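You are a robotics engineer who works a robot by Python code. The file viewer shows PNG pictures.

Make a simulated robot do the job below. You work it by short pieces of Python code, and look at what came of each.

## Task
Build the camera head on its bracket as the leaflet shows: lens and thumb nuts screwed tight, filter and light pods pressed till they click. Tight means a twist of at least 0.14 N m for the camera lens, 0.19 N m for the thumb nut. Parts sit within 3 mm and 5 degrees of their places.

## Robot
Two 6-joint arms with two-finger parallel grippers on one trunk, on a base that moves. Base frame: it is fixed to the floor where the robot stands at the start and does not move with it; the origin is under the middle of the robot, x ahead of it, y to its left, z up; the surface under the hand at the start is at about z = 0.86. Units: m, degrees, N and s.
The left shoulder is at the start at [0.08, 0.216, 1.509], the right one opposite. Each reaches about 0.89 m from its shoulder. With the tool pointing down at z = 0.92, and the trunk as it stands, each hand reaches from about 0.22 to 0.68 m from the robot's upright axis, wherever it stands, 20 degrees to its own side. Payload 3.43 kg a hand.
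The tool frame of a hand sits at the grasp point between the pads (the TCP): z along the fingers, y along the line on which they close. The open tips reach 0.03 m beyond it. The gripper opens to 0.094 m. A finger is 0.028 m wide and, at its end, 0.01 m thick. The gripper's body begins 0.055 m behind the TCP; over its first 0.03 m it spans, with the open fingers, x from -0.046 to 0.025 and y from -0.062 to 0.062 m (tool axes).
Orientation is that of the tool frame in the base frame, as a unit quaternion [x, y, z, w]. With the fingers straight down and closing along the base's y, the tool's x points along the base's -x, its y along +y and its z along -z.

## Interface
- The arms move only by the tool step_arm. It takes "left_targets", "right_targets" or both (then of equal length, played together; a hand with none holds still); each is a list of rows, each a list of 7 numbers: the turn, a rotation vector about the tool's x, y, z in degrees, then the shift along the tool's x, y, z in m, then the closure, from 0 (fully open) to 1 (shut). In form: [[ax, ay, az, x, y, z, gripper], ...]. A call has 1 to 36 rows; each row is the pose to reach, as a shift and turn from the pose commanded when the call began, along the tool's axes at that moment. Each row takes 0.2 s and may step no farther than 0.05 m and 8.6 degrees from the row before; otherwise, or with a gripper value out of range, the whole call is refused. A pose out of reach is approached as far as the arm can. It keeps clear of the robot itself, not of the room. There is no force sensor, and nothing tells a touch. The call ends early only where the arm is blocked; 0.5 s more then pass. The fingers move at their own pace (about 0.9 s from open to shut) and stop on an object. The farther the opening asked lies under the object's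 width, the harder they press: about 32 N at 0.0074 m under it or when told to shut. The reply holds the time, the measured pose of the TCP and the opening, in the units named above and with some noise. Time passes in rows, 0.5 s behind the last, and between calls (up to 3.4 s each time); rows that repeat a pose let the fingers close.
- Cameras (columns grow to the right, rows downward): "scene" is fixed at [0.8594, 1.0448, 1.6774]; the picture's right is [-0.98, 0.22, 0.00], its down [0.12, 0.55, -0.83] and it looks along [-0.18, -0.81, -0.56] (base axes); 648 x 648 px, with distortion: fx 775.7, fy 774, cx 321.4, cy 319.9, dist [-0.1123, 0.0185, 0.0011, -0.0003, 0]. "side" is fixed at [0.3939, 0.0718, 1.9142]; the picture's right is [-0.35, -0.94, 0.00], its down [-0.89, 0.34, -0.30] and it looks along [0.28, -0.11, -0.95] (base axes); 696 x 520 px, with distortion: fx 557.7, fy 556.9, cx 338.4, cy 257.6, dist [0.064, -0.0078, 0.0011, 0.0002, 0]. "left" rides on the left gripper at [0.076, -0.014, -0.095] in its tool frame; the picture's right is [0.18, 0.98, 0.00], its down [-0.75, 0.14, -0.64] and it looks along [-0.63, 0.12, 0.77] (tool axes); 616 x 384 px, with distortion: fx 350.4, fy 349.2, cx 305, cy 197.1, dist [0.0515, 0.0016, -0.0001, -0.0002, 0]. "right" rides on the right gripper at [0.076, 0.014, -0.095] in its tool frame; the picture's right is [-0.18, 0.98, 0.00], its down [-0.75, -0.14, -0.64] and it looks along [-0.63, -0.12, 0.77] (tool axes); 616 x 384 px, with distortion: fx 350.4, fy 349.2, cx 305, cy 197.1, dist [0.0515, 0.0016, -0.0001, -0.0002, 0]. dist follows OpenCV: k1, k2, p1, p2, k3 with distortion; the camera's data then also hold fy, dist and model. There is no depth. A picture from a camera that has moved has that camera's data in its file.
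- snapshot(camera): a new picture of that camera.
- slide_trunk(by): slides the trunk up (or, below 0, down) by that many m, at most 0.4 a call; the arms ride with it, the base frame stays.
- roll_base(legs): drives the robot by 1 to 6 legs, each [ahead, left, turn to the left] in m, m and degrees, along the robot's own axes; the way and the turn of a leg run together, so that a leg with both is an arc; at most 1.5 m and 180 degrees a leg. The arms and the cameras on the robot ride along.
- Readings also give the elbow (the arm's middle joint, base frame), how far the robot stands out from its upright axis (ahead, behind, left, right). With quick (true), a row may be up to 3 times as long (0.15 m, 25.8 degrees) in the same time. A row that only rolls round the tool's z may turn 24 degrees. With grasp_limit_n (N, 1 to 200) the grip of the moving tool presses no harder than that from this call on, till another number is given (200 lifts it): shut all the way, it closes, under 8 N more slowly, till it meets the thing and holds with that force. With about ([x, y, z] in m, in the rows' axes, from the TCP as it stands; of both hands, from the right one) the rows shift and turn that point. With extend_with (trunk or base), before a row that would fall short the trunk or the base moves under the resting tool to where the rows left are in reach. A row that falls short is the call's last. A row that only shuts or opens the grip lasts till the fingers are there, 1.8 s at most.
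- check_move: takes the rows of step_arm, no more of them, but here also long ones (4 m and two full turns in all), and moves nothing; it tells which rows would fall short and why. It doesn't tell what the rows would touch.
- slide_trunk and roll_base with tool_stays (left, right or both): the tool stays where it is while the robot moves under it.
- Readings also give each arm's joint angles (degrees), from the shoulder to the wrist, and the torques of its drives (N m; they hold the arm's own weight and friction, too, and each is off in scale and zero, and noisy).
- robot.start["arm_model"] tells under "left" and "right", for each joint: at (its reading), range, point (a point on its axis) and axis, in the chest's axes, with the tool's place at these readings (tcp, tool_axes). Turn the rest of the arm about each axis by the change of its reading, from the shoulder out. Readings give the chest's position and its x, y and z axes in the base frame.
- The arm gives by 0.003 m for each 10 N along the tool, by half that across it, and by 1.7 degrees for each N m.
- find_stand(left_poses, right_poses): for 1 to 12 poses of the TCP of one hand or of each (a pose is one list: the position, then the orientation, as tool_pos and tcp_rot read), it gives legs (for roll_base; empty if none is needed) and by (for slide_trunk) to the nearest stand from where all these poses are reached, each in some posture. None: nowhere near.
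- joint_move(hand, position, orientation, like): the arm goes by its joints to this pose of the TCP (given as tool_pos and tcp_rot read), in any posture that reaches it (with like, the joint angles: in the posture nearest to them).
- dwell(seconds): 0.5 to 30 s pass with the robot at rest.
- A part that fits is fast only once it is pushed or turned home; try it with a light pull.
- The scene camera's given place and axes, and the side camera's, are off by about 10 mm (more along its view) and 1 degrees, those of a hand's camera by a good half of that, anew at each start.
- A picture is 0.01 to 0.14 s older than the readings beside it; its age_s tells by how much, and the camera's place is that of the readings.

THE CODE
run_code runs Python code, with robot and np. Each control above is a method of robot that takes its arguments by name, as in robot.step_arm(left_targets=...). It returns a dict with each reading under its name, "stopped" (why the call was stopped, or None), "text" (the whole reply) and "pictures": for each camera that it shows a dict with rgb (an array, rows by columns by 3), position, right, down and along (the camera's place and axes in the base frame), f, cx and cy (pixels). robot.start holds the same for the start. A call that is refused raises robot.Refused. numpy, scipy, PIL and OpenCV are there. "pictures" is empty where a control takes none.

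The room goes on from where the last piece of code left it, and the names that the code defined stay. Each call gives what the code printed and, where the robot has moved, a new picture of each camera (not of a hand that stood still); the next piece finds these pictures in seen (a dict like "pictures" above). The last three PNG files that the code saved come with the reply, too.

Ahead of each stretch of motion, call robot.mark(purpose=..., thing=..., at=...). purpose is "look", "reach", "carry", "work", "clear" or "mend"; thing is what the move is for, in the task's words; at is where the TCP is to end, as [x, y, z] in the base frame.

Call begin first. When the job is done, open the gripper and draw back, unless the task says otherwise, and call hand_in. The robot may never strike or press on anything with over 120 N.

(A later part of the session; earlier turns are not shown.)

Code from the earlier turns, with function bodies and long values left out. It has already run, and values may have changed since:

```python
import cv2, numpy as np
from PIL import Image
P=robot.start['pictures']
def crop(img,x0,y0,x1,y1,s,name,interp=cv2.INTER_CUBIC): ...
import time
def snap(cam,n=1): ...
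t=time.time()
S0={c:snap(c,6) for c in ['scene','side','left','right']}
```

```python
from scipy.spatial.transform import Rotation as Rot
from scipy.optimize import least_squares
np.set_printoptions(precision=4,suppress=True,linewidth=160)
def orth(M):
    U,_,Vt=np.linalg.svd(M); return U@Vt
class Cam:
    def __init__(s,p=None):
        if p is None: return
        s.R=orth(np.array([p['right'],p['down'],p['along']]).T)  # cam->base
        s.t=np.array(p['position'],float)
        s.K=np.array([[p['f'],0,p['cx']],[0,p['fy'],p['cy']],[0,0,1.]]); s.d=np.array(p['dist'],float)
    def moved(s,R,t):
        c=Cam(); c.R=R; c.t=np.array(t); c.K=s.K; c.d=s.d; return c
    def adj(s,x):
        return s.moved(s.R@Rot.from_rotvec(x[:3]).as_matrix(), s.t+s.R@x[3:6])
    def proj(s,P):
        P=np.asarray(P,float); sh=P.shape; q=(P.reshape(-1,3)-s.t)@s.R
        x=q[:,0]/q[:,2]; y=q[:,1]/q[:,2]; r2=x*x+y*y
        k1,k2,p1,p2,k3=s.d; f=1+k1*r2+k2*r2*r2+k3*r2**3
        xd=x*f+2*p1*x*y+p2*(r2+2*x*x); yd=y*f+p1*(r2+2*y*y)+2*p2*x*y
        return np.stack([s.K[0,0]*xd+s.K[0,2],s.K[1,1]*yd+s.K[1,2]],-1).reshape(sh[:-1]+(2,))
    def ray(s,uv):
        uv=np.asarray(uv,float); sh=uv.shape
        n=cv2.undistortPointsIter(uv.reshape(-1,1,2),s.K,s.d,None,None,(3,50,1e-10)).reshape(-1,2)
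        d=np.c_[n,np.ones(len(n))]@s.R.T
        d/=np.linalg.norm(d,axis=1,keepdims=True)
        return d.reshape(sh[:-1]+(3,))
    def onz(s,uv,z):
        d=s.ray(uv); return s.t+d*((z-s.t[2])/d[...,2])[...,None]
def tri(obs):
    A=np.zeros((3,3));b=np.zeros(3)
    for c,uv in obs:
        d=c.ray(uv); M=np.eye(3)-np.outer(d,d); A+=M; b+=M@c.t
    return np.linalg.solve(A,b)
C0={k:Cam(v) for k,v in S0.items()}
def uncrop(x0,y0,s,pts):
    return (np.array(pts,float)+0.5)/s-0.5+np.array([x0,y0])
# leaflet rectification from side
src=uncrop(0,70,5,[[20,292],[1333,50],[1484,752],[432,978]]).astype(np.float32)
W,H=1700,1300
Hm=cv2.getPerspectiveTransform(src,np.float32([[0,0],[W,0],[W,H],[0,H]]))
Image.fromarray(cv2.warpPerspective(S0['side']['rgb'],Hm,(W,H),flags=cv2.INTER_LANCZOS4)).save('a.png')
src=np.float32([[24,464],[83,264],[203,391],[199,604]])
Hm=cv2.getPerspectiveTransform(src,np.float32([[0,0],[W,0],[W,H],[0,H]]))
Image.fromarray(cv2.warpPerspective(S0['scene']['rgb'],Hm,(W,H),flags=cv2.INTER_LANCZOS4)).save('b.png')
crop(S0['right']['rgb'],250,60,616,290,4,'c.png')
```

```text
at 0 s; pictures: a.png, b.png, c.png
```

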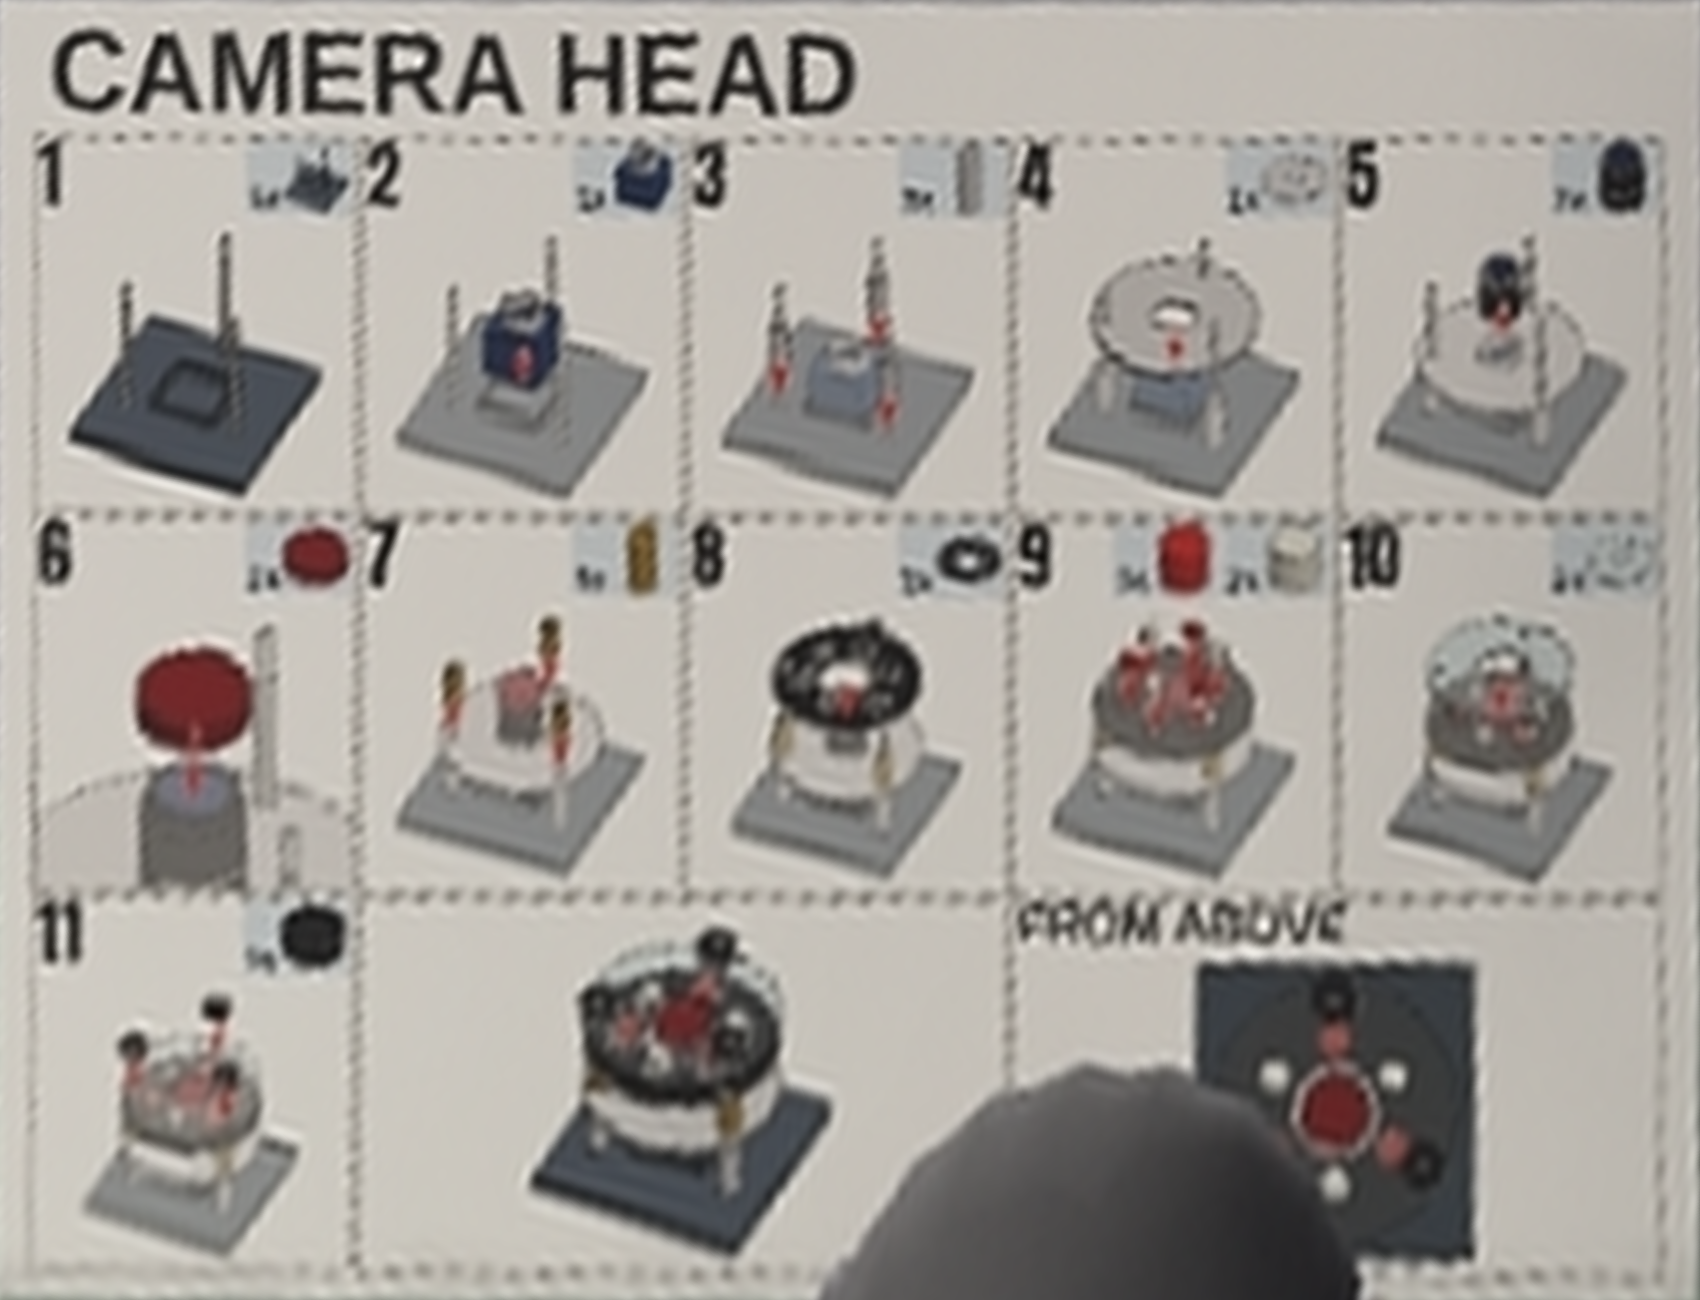

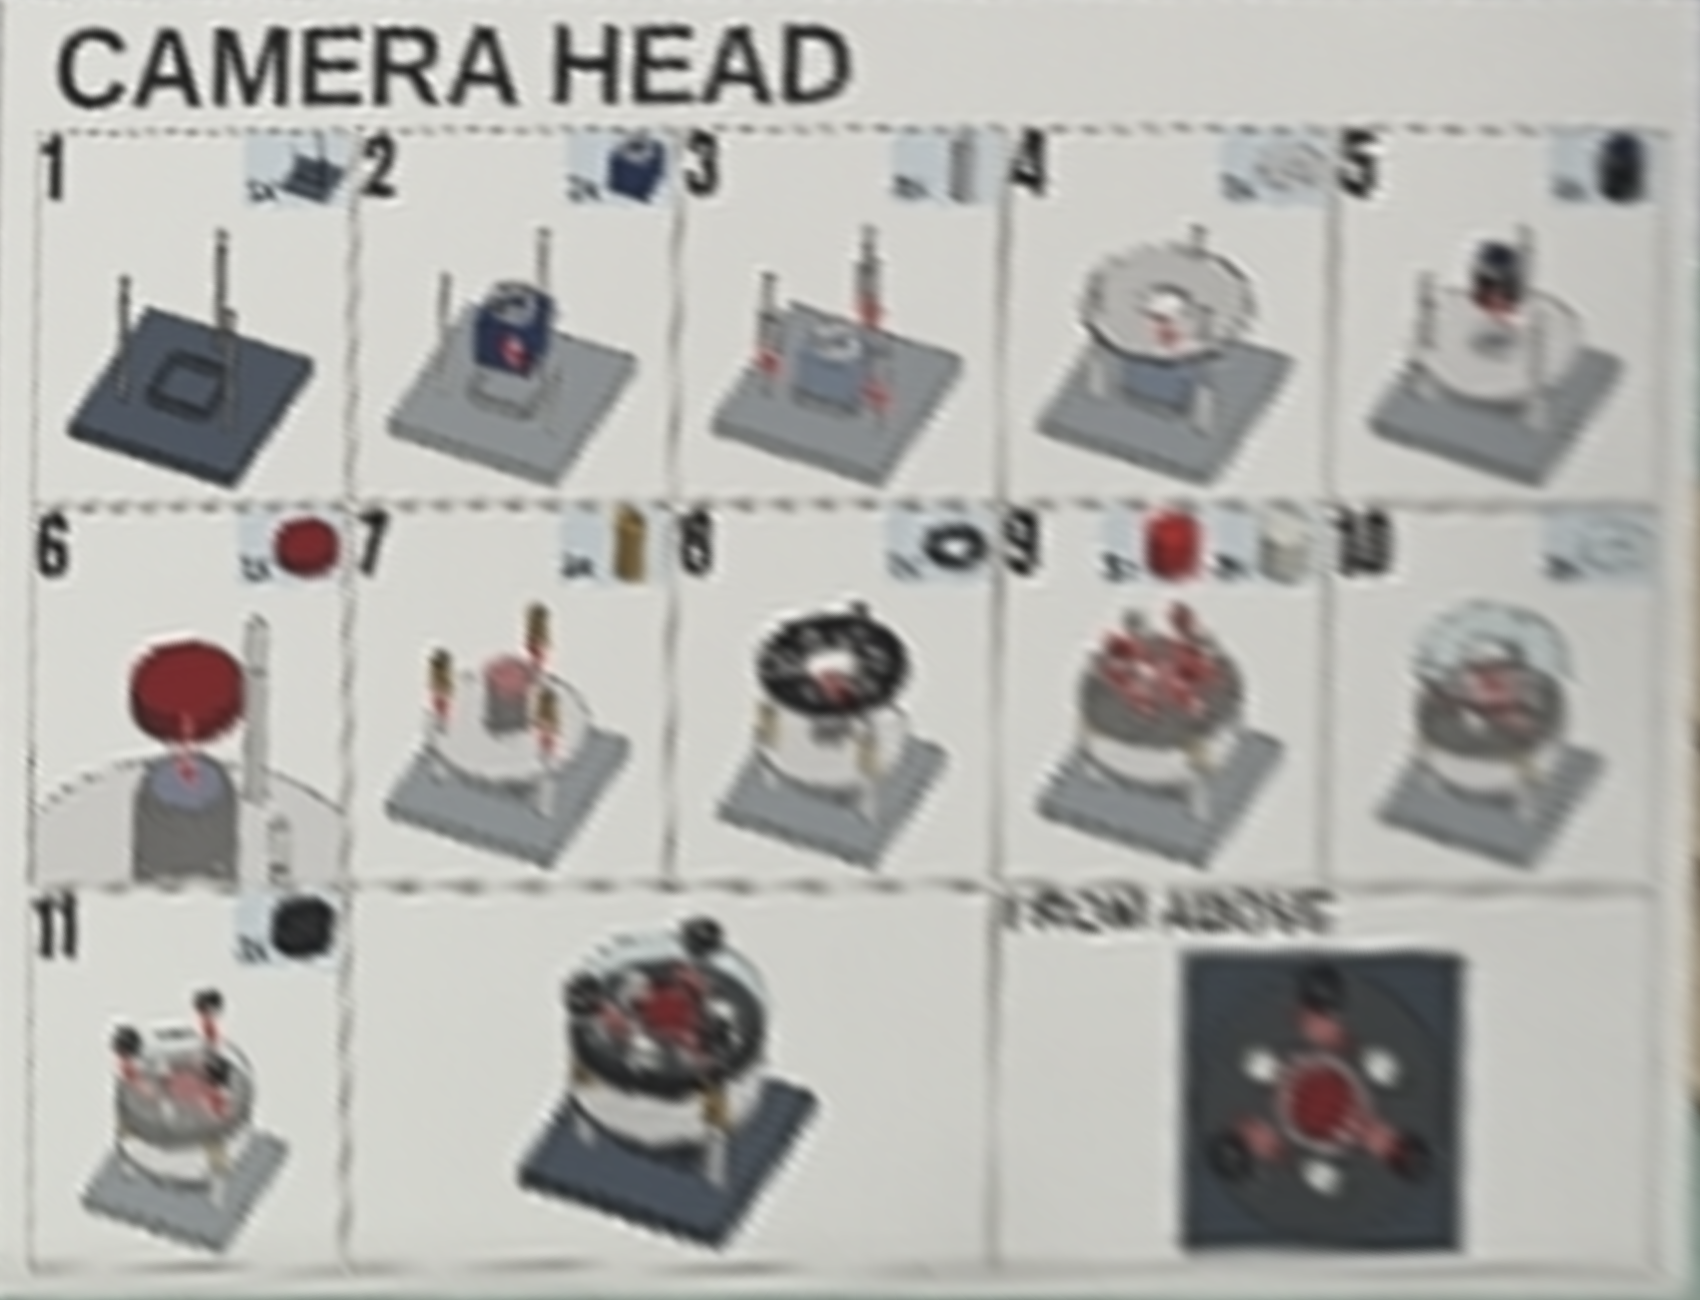

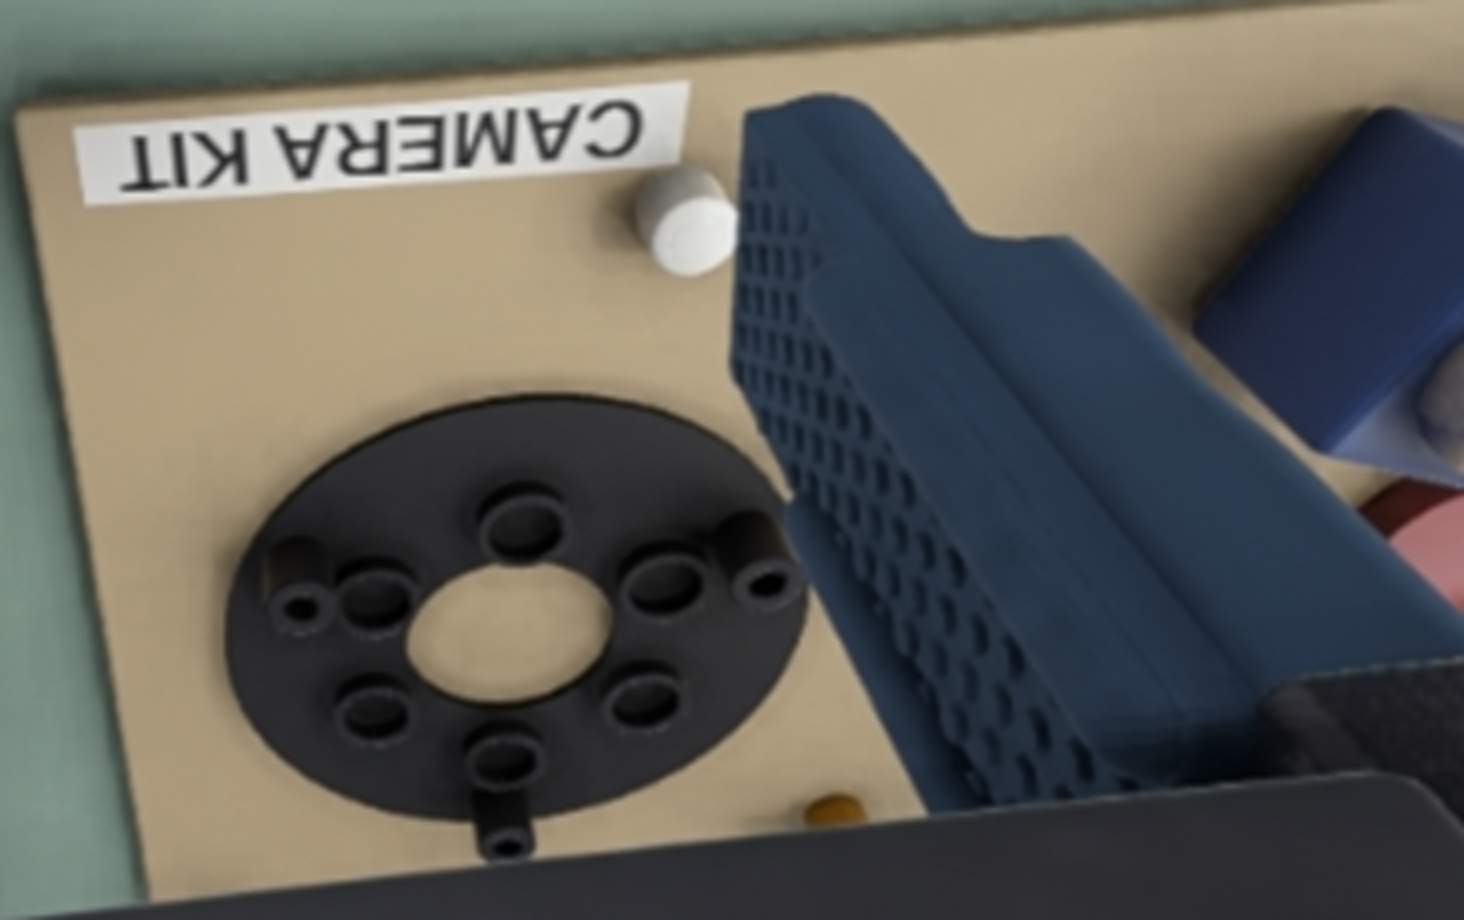

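```python
sd=lambda p:uncrop(300,95,5,p); sc=lambda p:uncrop(110,225,5,p)
sc2=lambda p:uncrop(230,370,8,p); lf=lambda p:uncrop(290,0,6,p); rt=lambda p:uncrop(250,60,4,p)
OB={
'bc_fr':{'side':sd((1090,70)),'scene':sc((158,132))},
'bc_nl':{'side':sd((290,1218)),'scene':sc((1218,658))},
'g1':{'side':sd((266,703)),'scene':sc((665,547))},
'g2':{'side':sd((391,673)),'scene':sc((658,469))},
'g3':{'side':sd((514,643)),'scene':sc((653,396))},
'b1':{'side':sd((636,623)),'scene':sc((649,347))},
'b2':{'side':sd((758,595)),'scene':sc((645,280))},
'b3':{'side':sd((880,566)),'scene':sc((639,219))},
'ph1':{'side':sd((312,947)),'scene':sc((925,613))},
'ph2':{'side':sd((532,886)),'scene':sc((892,476))},
'ph3':{'side':sd((485,1105)),'scene':sc((1118,520))},
'pc':{'side':sd((443,979)),'scene':sc((980,537))},
'filt':{'side':sd((695,835)),'scene':sc((868,372))},
'n1':{'side':sd((842,815)),'scene':sc((874,284))},
'n2':{'side':sd((881,262)),'scene':sc((313,219))},
'n3':{'side':sd((1195,417)),'scene':sc((548,88))},
'lens':{'side':sd((1023,385)),'scene':sc((499,121))},
'r1':{'side':sd((453,604)),'scene':sc((574,486))},
'r2':{'side':sd((468,450)),'scene':sc((401,465))},
'r3':{'side':sd((648,186)),'scene':sc((155,341))},
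'w1':{'side':sd((1155,936)),'right':rt((692,236))},
'w2':{'side':sd((1107,315)),'scene':sc((424,123))},
'w3':{'side':sd((1049,221)),'scene':sc((313,141))},
'rc':{'side':sd((1115,697)),'scene':sc((793,167)),'right':rt((510,630))},
'rp1':{'side':sd((1082,565)),'scene':sc((668,147)),'right':rt((507,846))},
'rp2':{'side':sd((1262,717)),'scene':sc((843,81)),'right':rt((300,607))},
'rp3':{'side':sd((1040,768)),'scene':sc((861,180)),'right':rt((768,582))},
'dc':{'side':sd((694,425)),'scene':sc((433,341))},
'cam':{'side':sd((863,938)),'scene':sc((1015,228))},
'rodA':{'scene':sc2((282,337)),'left':lf((581,1252))},
'rodB':{'scene':sc2((703,133)),'left':lf((535,736))},
'rodC':{'scene':sc2((762,466)),'left':lf((1149,913)),'side':np.array([171.0,321.3])},
'k_fr':{'scene':sc2((208,551)),'left':lf((112,860))},
'k_nr':{'scene':sc2((928,483)),'left':lf((396,102))},
'k_nl':{'scene':sc2((1034,1000)),'left':lf((1174,375))},
'k_fl':{'scene':sc2((245,1082)),'left':lf((745,1034))},
'lf_br':{'scene':np.array([203,391.]),'side':uncrop(0,70,5,(1484,752))},
'lf_bl':{'scene':np.array([199,604.]),'side':uncrop(0,70,5,(432,978))},
'lf_tr':{'scene':np.array([83,264.]),'side':uncrop(0,70,5,(1333,50))},
'lf_tl':{'scene':np.array([24,464.]),'side':uncrop(0,70,5,(20,292))},
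}
names=list(OB); cams=['scene','side','left','right']
X0=np.array([tri([(C0[c],uv) for c,uv in OB[n].items()]) for n in names])
def res(x):
    cs={c:C0[c].adj(x[6*i:6*i+6]) for i,c in enumerate(cams)}
    X=x[24:].reshape(-1,3); r=[]
    for n,p in zip(names,X):
        for c,uv in OB[n].items(): r+=list((cs[c].proj(p)-uv)/0.5)
    for i,c in enumerate(cams):
        k=1 if i<2 else 0.55
        r+=list(x[6*i:6*i+3]/(np.radians(0.6)*k))+list(x[6*i+3:6*i+6]/(np.array([0.006,0.006,0.01])*k))
    I=names.index
    for grp in [('g1','g2','g3'),('b1','b2','b3'),('ph1','ph2','ph3','pc'),('n1','n2','n3'),('r1','r2','r3','w1','w2','w3'),('rp1','rp2','rp3'),('rodA','rodB','rodC'),('k_fr','k_nr','k_nl','k_fl'),('bc_fr','bc_nl')]:
        z=np.array([X[I(g),2] for g in grp]); r+=list((z-z.mean())/0.0003)
    return np.array(r)
sol=least_squares(res,np.r_[np.zeros(24),X0.ravel()],loss='soft_l1')
C1={c:C0[c].adj(sol.x[6*i:6*i+6]) for i,c in enumerate(cams)}
for i,c in enumerate(cams): print(c,np.degrees(sol.x[6*i:6*i+3]),sol.x[6*i+3:6*i+6])
PT=dict(zip(names,sol.x[24:].reshape(-1,3)))
for n in names: print(n,PT[n],[np.round(C1[c].proj(PT[n])-uv,1) for c,uv in OB[n].items()])
```

```text
scene [0.4841 0.4008 1.7117] [ 0.0025 -0.0067  0.0018]
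side [ 0.3881 -0.2051 -0.0117] [-0.0043 -0.001  -0.0069]
left [0.3687 0.1018 0.1239] [ 0.0008 -0.0028  0.0017]
right [-0.0635 -0.0471  0.065 ] [-0.0004  0.0017  0.0039]
bc_fr [ 0.898  -0.5209  0.8675] [array([-0. , -0.2]), array([0.2, 0.1])]
bc_nl [ 0.5535 -0.0187  0.8675] [array([-0. ,  0.2]), array([-0.2, -0. ])]
g1 [ 0.7374 -0.0788  0.9094] [array([-0., -0.]), array([ 0., -0.])]
g2 [ 0.7319 -0.1286  0.9094] [array([-0., -0.]), array([ 0., -0.])]
g3 [ 0.7263 -0.1779  0.9094] [array([0. , 0.1]), array([-0.1, -0. ])]
b1 [ 0.7205 -0.2283  0.8998] [array([-0.,  0.]), array([-0., -0.])]
b2 [ 0.7144 -0.2779  0.8999] [array([0.1, 0. ]), array([-0. ,  0.1])]
b3 [ 0.709  -0.3276  0.8998] [array([-0.1, -0.1]), array([ 0.1, -0.1])]
ph1 [ 0.6487 -0.0648  0.8731] [array([0.1, 0. ]), array([-0. ,  0.1])]
ph2 [ 0.6417 -0.1544  0.8731] [array([ 0. , -0.1]), array([0.1, 0.1])]
ph3 [ 0.5673 -0.1037  0.873 ] [array([-0.,  0.]), array([-0., -0.])]
pc [ 0.6189 -0.1072  0.873 ] [array([-0.1,  0.1]), array([-0.1, -0.2])]
filt [ 0.6371 -0.2207  0.8785] [array([ 0., -0.]), array([0., 0.])]
n1 [ 0.6232 -0.2753  0.885 ] [array([-0.1, -0. ]), array([ 0. , -0.1])]
n2 [ 0.8378 -0.3913  0.885 ] [array([ 0., -0.]), array([0. , 0.1])]
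n3 [ 0.7278 -0.4791  0.885 ] [array([0. , 0.1]), array([-0.1,  0. ])]
lens [ 0.7561 -0.4088  0.91  ] [array([0. , 0.4]), array([-0.4, -0.1])]
r1 [ 0.7597 -0.1684  0.8814] [array([-0. ,  0.1]), array([-0.1, -0.1])]
r2 [ 0.8209 -0.2     0.8814] [array([-0. , -0.1]), array([ 0., -0.])]
r3 [ 0.9072 -0.317   0.8814] [array([-0. , -0.1]), array([0.1, 0. ])]
w1 [ 0.5379 -0.3678  0.8814] [array([ 0.1, -0.3]), array([ 0.1, -0.1])]
w2 [ 0.7837 -0.4687  0.8814] [array([ 0., -0.]), array([-0. ,  0.1])]
w3 [ 0.832  -0.4658  0.8814] [array([ 0.1, -0.1]), array([0.1, 0.2])]
rc [ 0.6328 -0.4012  0.8716] [array([-0.1,  0.2]), array([0.3, 0.3]), array([-0.1,  0.2])]
rp1 [ 0.6854 -0.4073  0.8881] [array([ 0. , -0.4]), array([ 0. , -0.5]), array([ 0.1, -0.2])]
rp2 [ 0.6023 -0.4433  0.8882] [array([ 0. , -0.2]), array([ 0. , -0.1]), array([ 0. , -0.1])]
rp3 [ 0.6125 -0.3533  0.8882] [array([-0.2,  0.3]), array([0.1, 0.2]), array([-0.1,  0.1])]
dc [ 0.7994 -0.2916  0.8783] [array([0. , 0.1]), array([-0.1, -0. ])]
cam [ 0.5698 -0.2523  0.915 ] [array([ 0., -0.]), array([0., 0.])]
rodA [0.7489 0.2226 0.9825] [array([ 0. , -0.1]), array([0., 0.])]
rodB [0.6652 0.1875 0.9826] [array([0.1, 0.1]), array([-0.,  0.])]
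rodC [0.6762 0.2773 0.9826] [array([0.6, 0.1]), array([-0.1,  0.1]), array([-0. , -0.3])]
k_fr [0.7575 0.1511 0.8715] [array([-0.2, -0.1]), array([ 0.1, -0.1])]
k_nr [0.6192 0.1686 0.8715] [array([-0.4, -0.1]), array([ 0.1, -0.1])]
k_nl [0.6366 0.3054 0.8716] [array([0.1, 0.2]), array([-0.1, -0. ])]
k_fl [0.7748 0.2879 0.8715] [array([-0.1, -0.1]), array([0.1, 0. ])]
lf_br [0.8221 0.0103 0.8687] [array([-0.1, -0. ]), array([0. , 0.1])]
lf_bl [0.8779 0.427  0.8657] [array([-0., -0.]), array([-0.,  0.])]
lf_tr [ 0.9719 -0.0098  1.1264] [array([-0.1, -0.1]), array([0. , 0.1])]
lf_tl [1.0288 0.4082 1.1259] [array([0., 0.]), array([-0. , -0.1])]
at 0 s; pictures: none, as the robot has not moved
```

```python
def topview(img,cam,cx,cy,z,half,res,grid=0.01,name=None,gain=1.0,gamma=1.0,halfy=None):
    # picture up = +x, picture left = +y
    hy=half if halfy is None else halfy
    n=int(round(2*half/res)); m=int(round(2*hy/res))
    xs=cx+half-(np.arange(n)+0.5)*res; ys=cy+hy-(np.arange(m)+0.5)*res
    X,Y=np.meshgrid(xs,ys,indexing='ij')
    uv=cam.proj(np.stack([X,Y,np.full_like(X,z)],-1)).astype(np.float32)
    o=cv2.remap(img.astype(np.float32),uv[...,0],uv[...,1],cv2.INTER_CUBIC)
    o=np.clip(255*(np.clip(o,0,255)/255)**gamma*gain,0,255).astype(np.uint8)
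    if grid:
        o2=o.copy()
        for x in np.arange(np.ceil((cx-half)/grid),(cx+half)/grid)*grid:
            i=int(round((cx+half-x)/res-0.5)); cv2.line(o2,(0,i),(m,i),(255,255,0),1); cv2.putText(o,'%.3f'%x,(2,i-2),0,0.4,(0,0,255),1)
        for y in np.arange(np.ceil((cy-hy)/grid),(cy+hy)/grid)*grid:
            j=int(round((cy+hy-y)/res-0.5)); cv2.line(o2,(j,0),(j,n),(255,255,0),1); cv2.putText(o,'%.3f'%y,(j+2,12),0,0.4,(0,0,255),1)
        o=cv2.addWeighted(o,0.8,o2,0.2,0)
    if name: Image.fromarray(o).save(name)
    return o
topview(S0['side']['f32'],C1['side'],0.72,-0.27,0.873,0.24,0.00035,0.02,'a.png',halfy=0.27);
topview(S0['right']['f32'],C1['right'],0.633,-0.401,0.8716,0.075,0.00015,0.01,'b.png',gamma=0.55);
topview(S0['left']['f32'],C1['left'],0.697,0.229,0.8715,0.09,0.00015,0.01,'c.png',gamma=0.8);
```

```text
at 0 s; pictures: a.png, b.png, c.png
```

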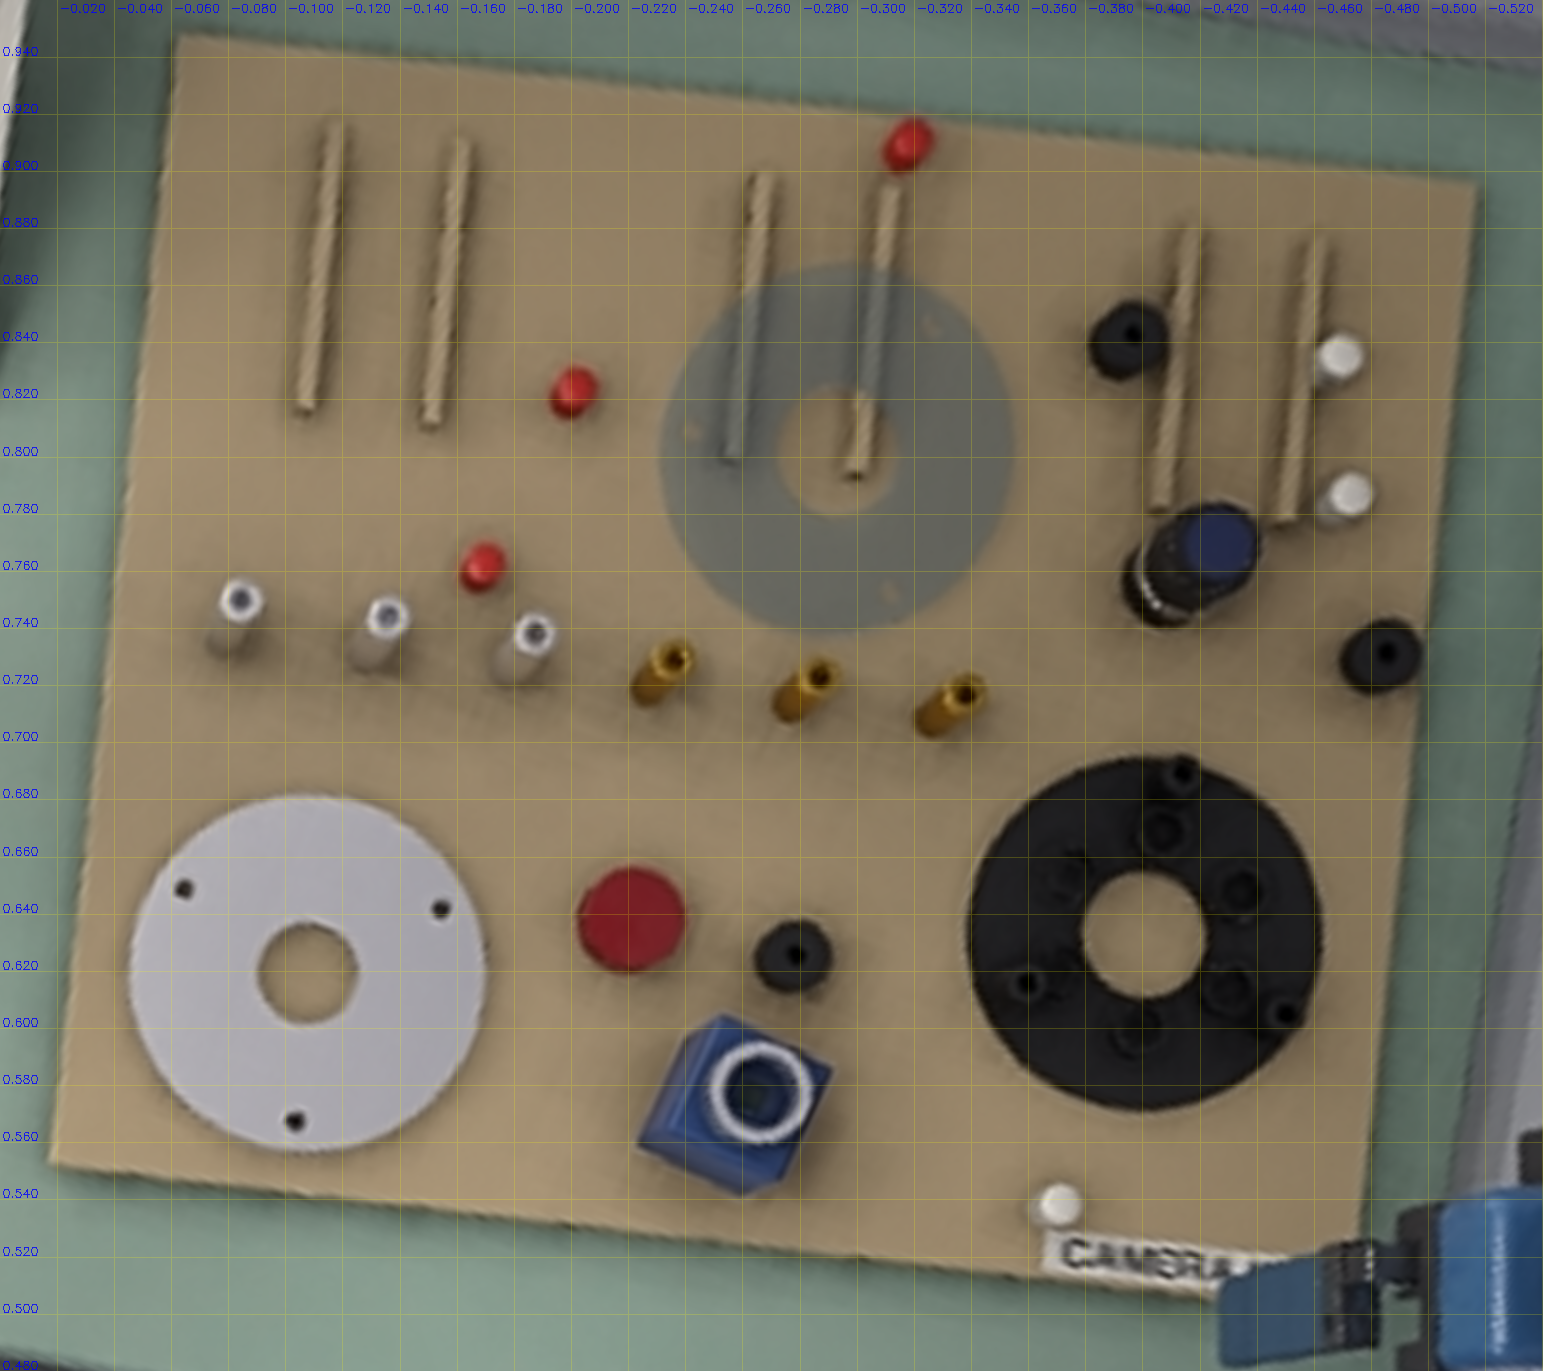

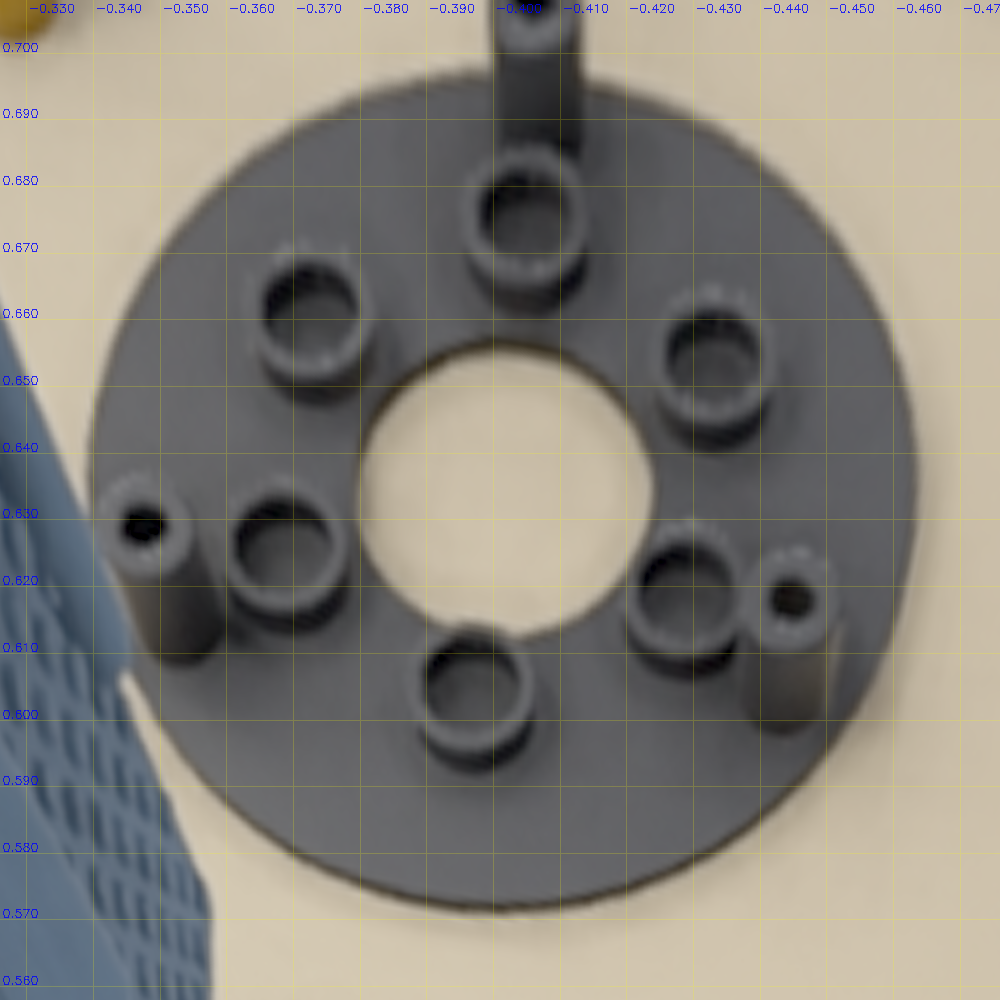

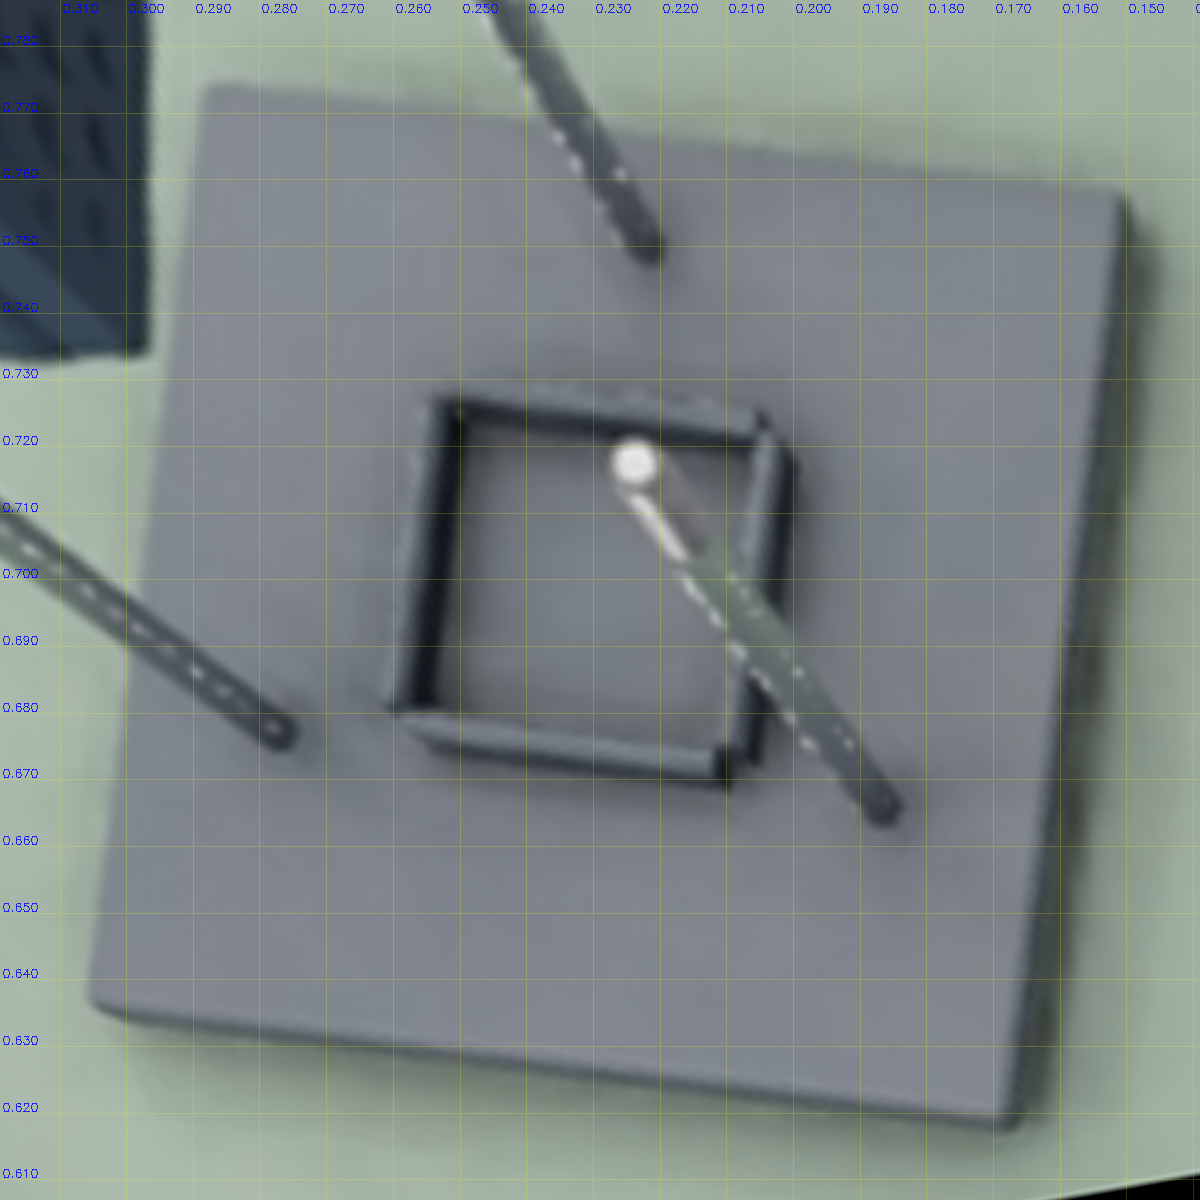

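```python
crop(S0['side']['rgb'],300,280,696,520,4,'a.png')
crop(S0['scene']['rgb'],400,380,648,648,4,'b.png')
for n,uv in dict(tab_nl=(62,432),tab_nr=(617,328),tab_fr=(538,88),tab_fl=(57,240)).items(): print(n,C1['side'].onz(np.array(uv,float),0.8615))
for n,uv in dict(tab_nl=(452,630),tab_nr=(362,232),tab_fr=(124,243)).items(): print(n,C1['scene'].onz(np.array(uv,float),0.8615))
for z in (0.15,0.2,0.25,0.3):
    print(z,[C1['scene'].onz(np.array(uv,float),z) for uv in [(465,505),(497,492),(517,588),(530,620)]],[C1['side'].onz(np.array(uv,float),z) for uv in [(455,468),(400,480),(335,512),(451,502)]])
print('legs',[C1['side'].onz(np.array(uv,float),0.0) for uv in [(485,372),(200,425),(500,372),(540,515)]])
```

```text
tab_nl [0.5868 0.5341 0.8615]
tab_nr [ 0.4031 -0.4847  0.8615]
tab_fr [ 0.931  -0.5875  0.8615]
tab_fl [0.9518 0.4696 0.8615]
tab_nl [0.5876 0.5392 0.8615]
tab_nr [ 0.4005 -0.4815  0.8615]
tab_fr [ 0.9353 -0.5837  0.8615]
0.15 [array([ 0.1835, -0.2393,  0.15  ]), array([ 0.0832, -0.2593,  0.15  ]), array([0.1655, 0.0397, 0.15  ]), array([0.1748, 0.1291, 0.15  ])] [array([ 0.2067, -0.2131,  0.15  ]), array([ 0.2326, -0.0491,  0.15  ]), array([0.2203, 0.1584, 0.15  ]), array([ 0.1286, -0.1643,  0.15  ])]
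0.2 [array([ 0.2054, -0.1975,  0.2   ]), array([ 0.1084, -0.2169,  0.2   ]), array([0.188 , 0.0724, 0.2   ]), array([0.197 , 0.1588, 0.2   ])] [array([ 0.212, -0.205,  0.2  ]), array([ 0.2371, -0.0456,  0.2   ]), array([0.2252, 0.1561, 0.2   ]), array([ 0.1361, -0.1575,  0.2   ])]
0.25 [array([ 0.2274, -0.1558,  0.25  ]), array([ 0.1337, -0.1745,  0.25  ]), array([0.2106, 0.105 , 0.25  ]), array([0.2193, 0.1886, 0.25  ])] [array([ 0.2173, -0.1968,  0.25  ]), array([ 0.2417, -0.042 ,  0.25  ]), array([0.2301, 0.1538, 0.25  ]), array([ 0.1436, -0.1507,  0.25  ])]
0.3 [array([ 0.2493, -0.114 ,  0.3   ]), array([ 0.1589, -0.132 ,  0.3   ]), array([0.2331, 0.1377, 0.3   ]), array([0.2415, 0.2183, 0.3   ])] [array([ 0.2226, -0.1886,  0.3   ]), array([ 0.2463, -0.0385,  0.3   ]), array([0.235 , 0.1514, 0.3   ]), array([ 0.1511, -0.1439,  0.3   ])]
legs [array([ 0.4292, -0.4577,  0.    ]), array([0.6031, 0.4886, 0.    ]), array([ 0.4119, -0.5046,  0.    ]), array([-0.0195, -0.4264,  0.    ])]
at 0 s; pictures: a.png, b.png
```

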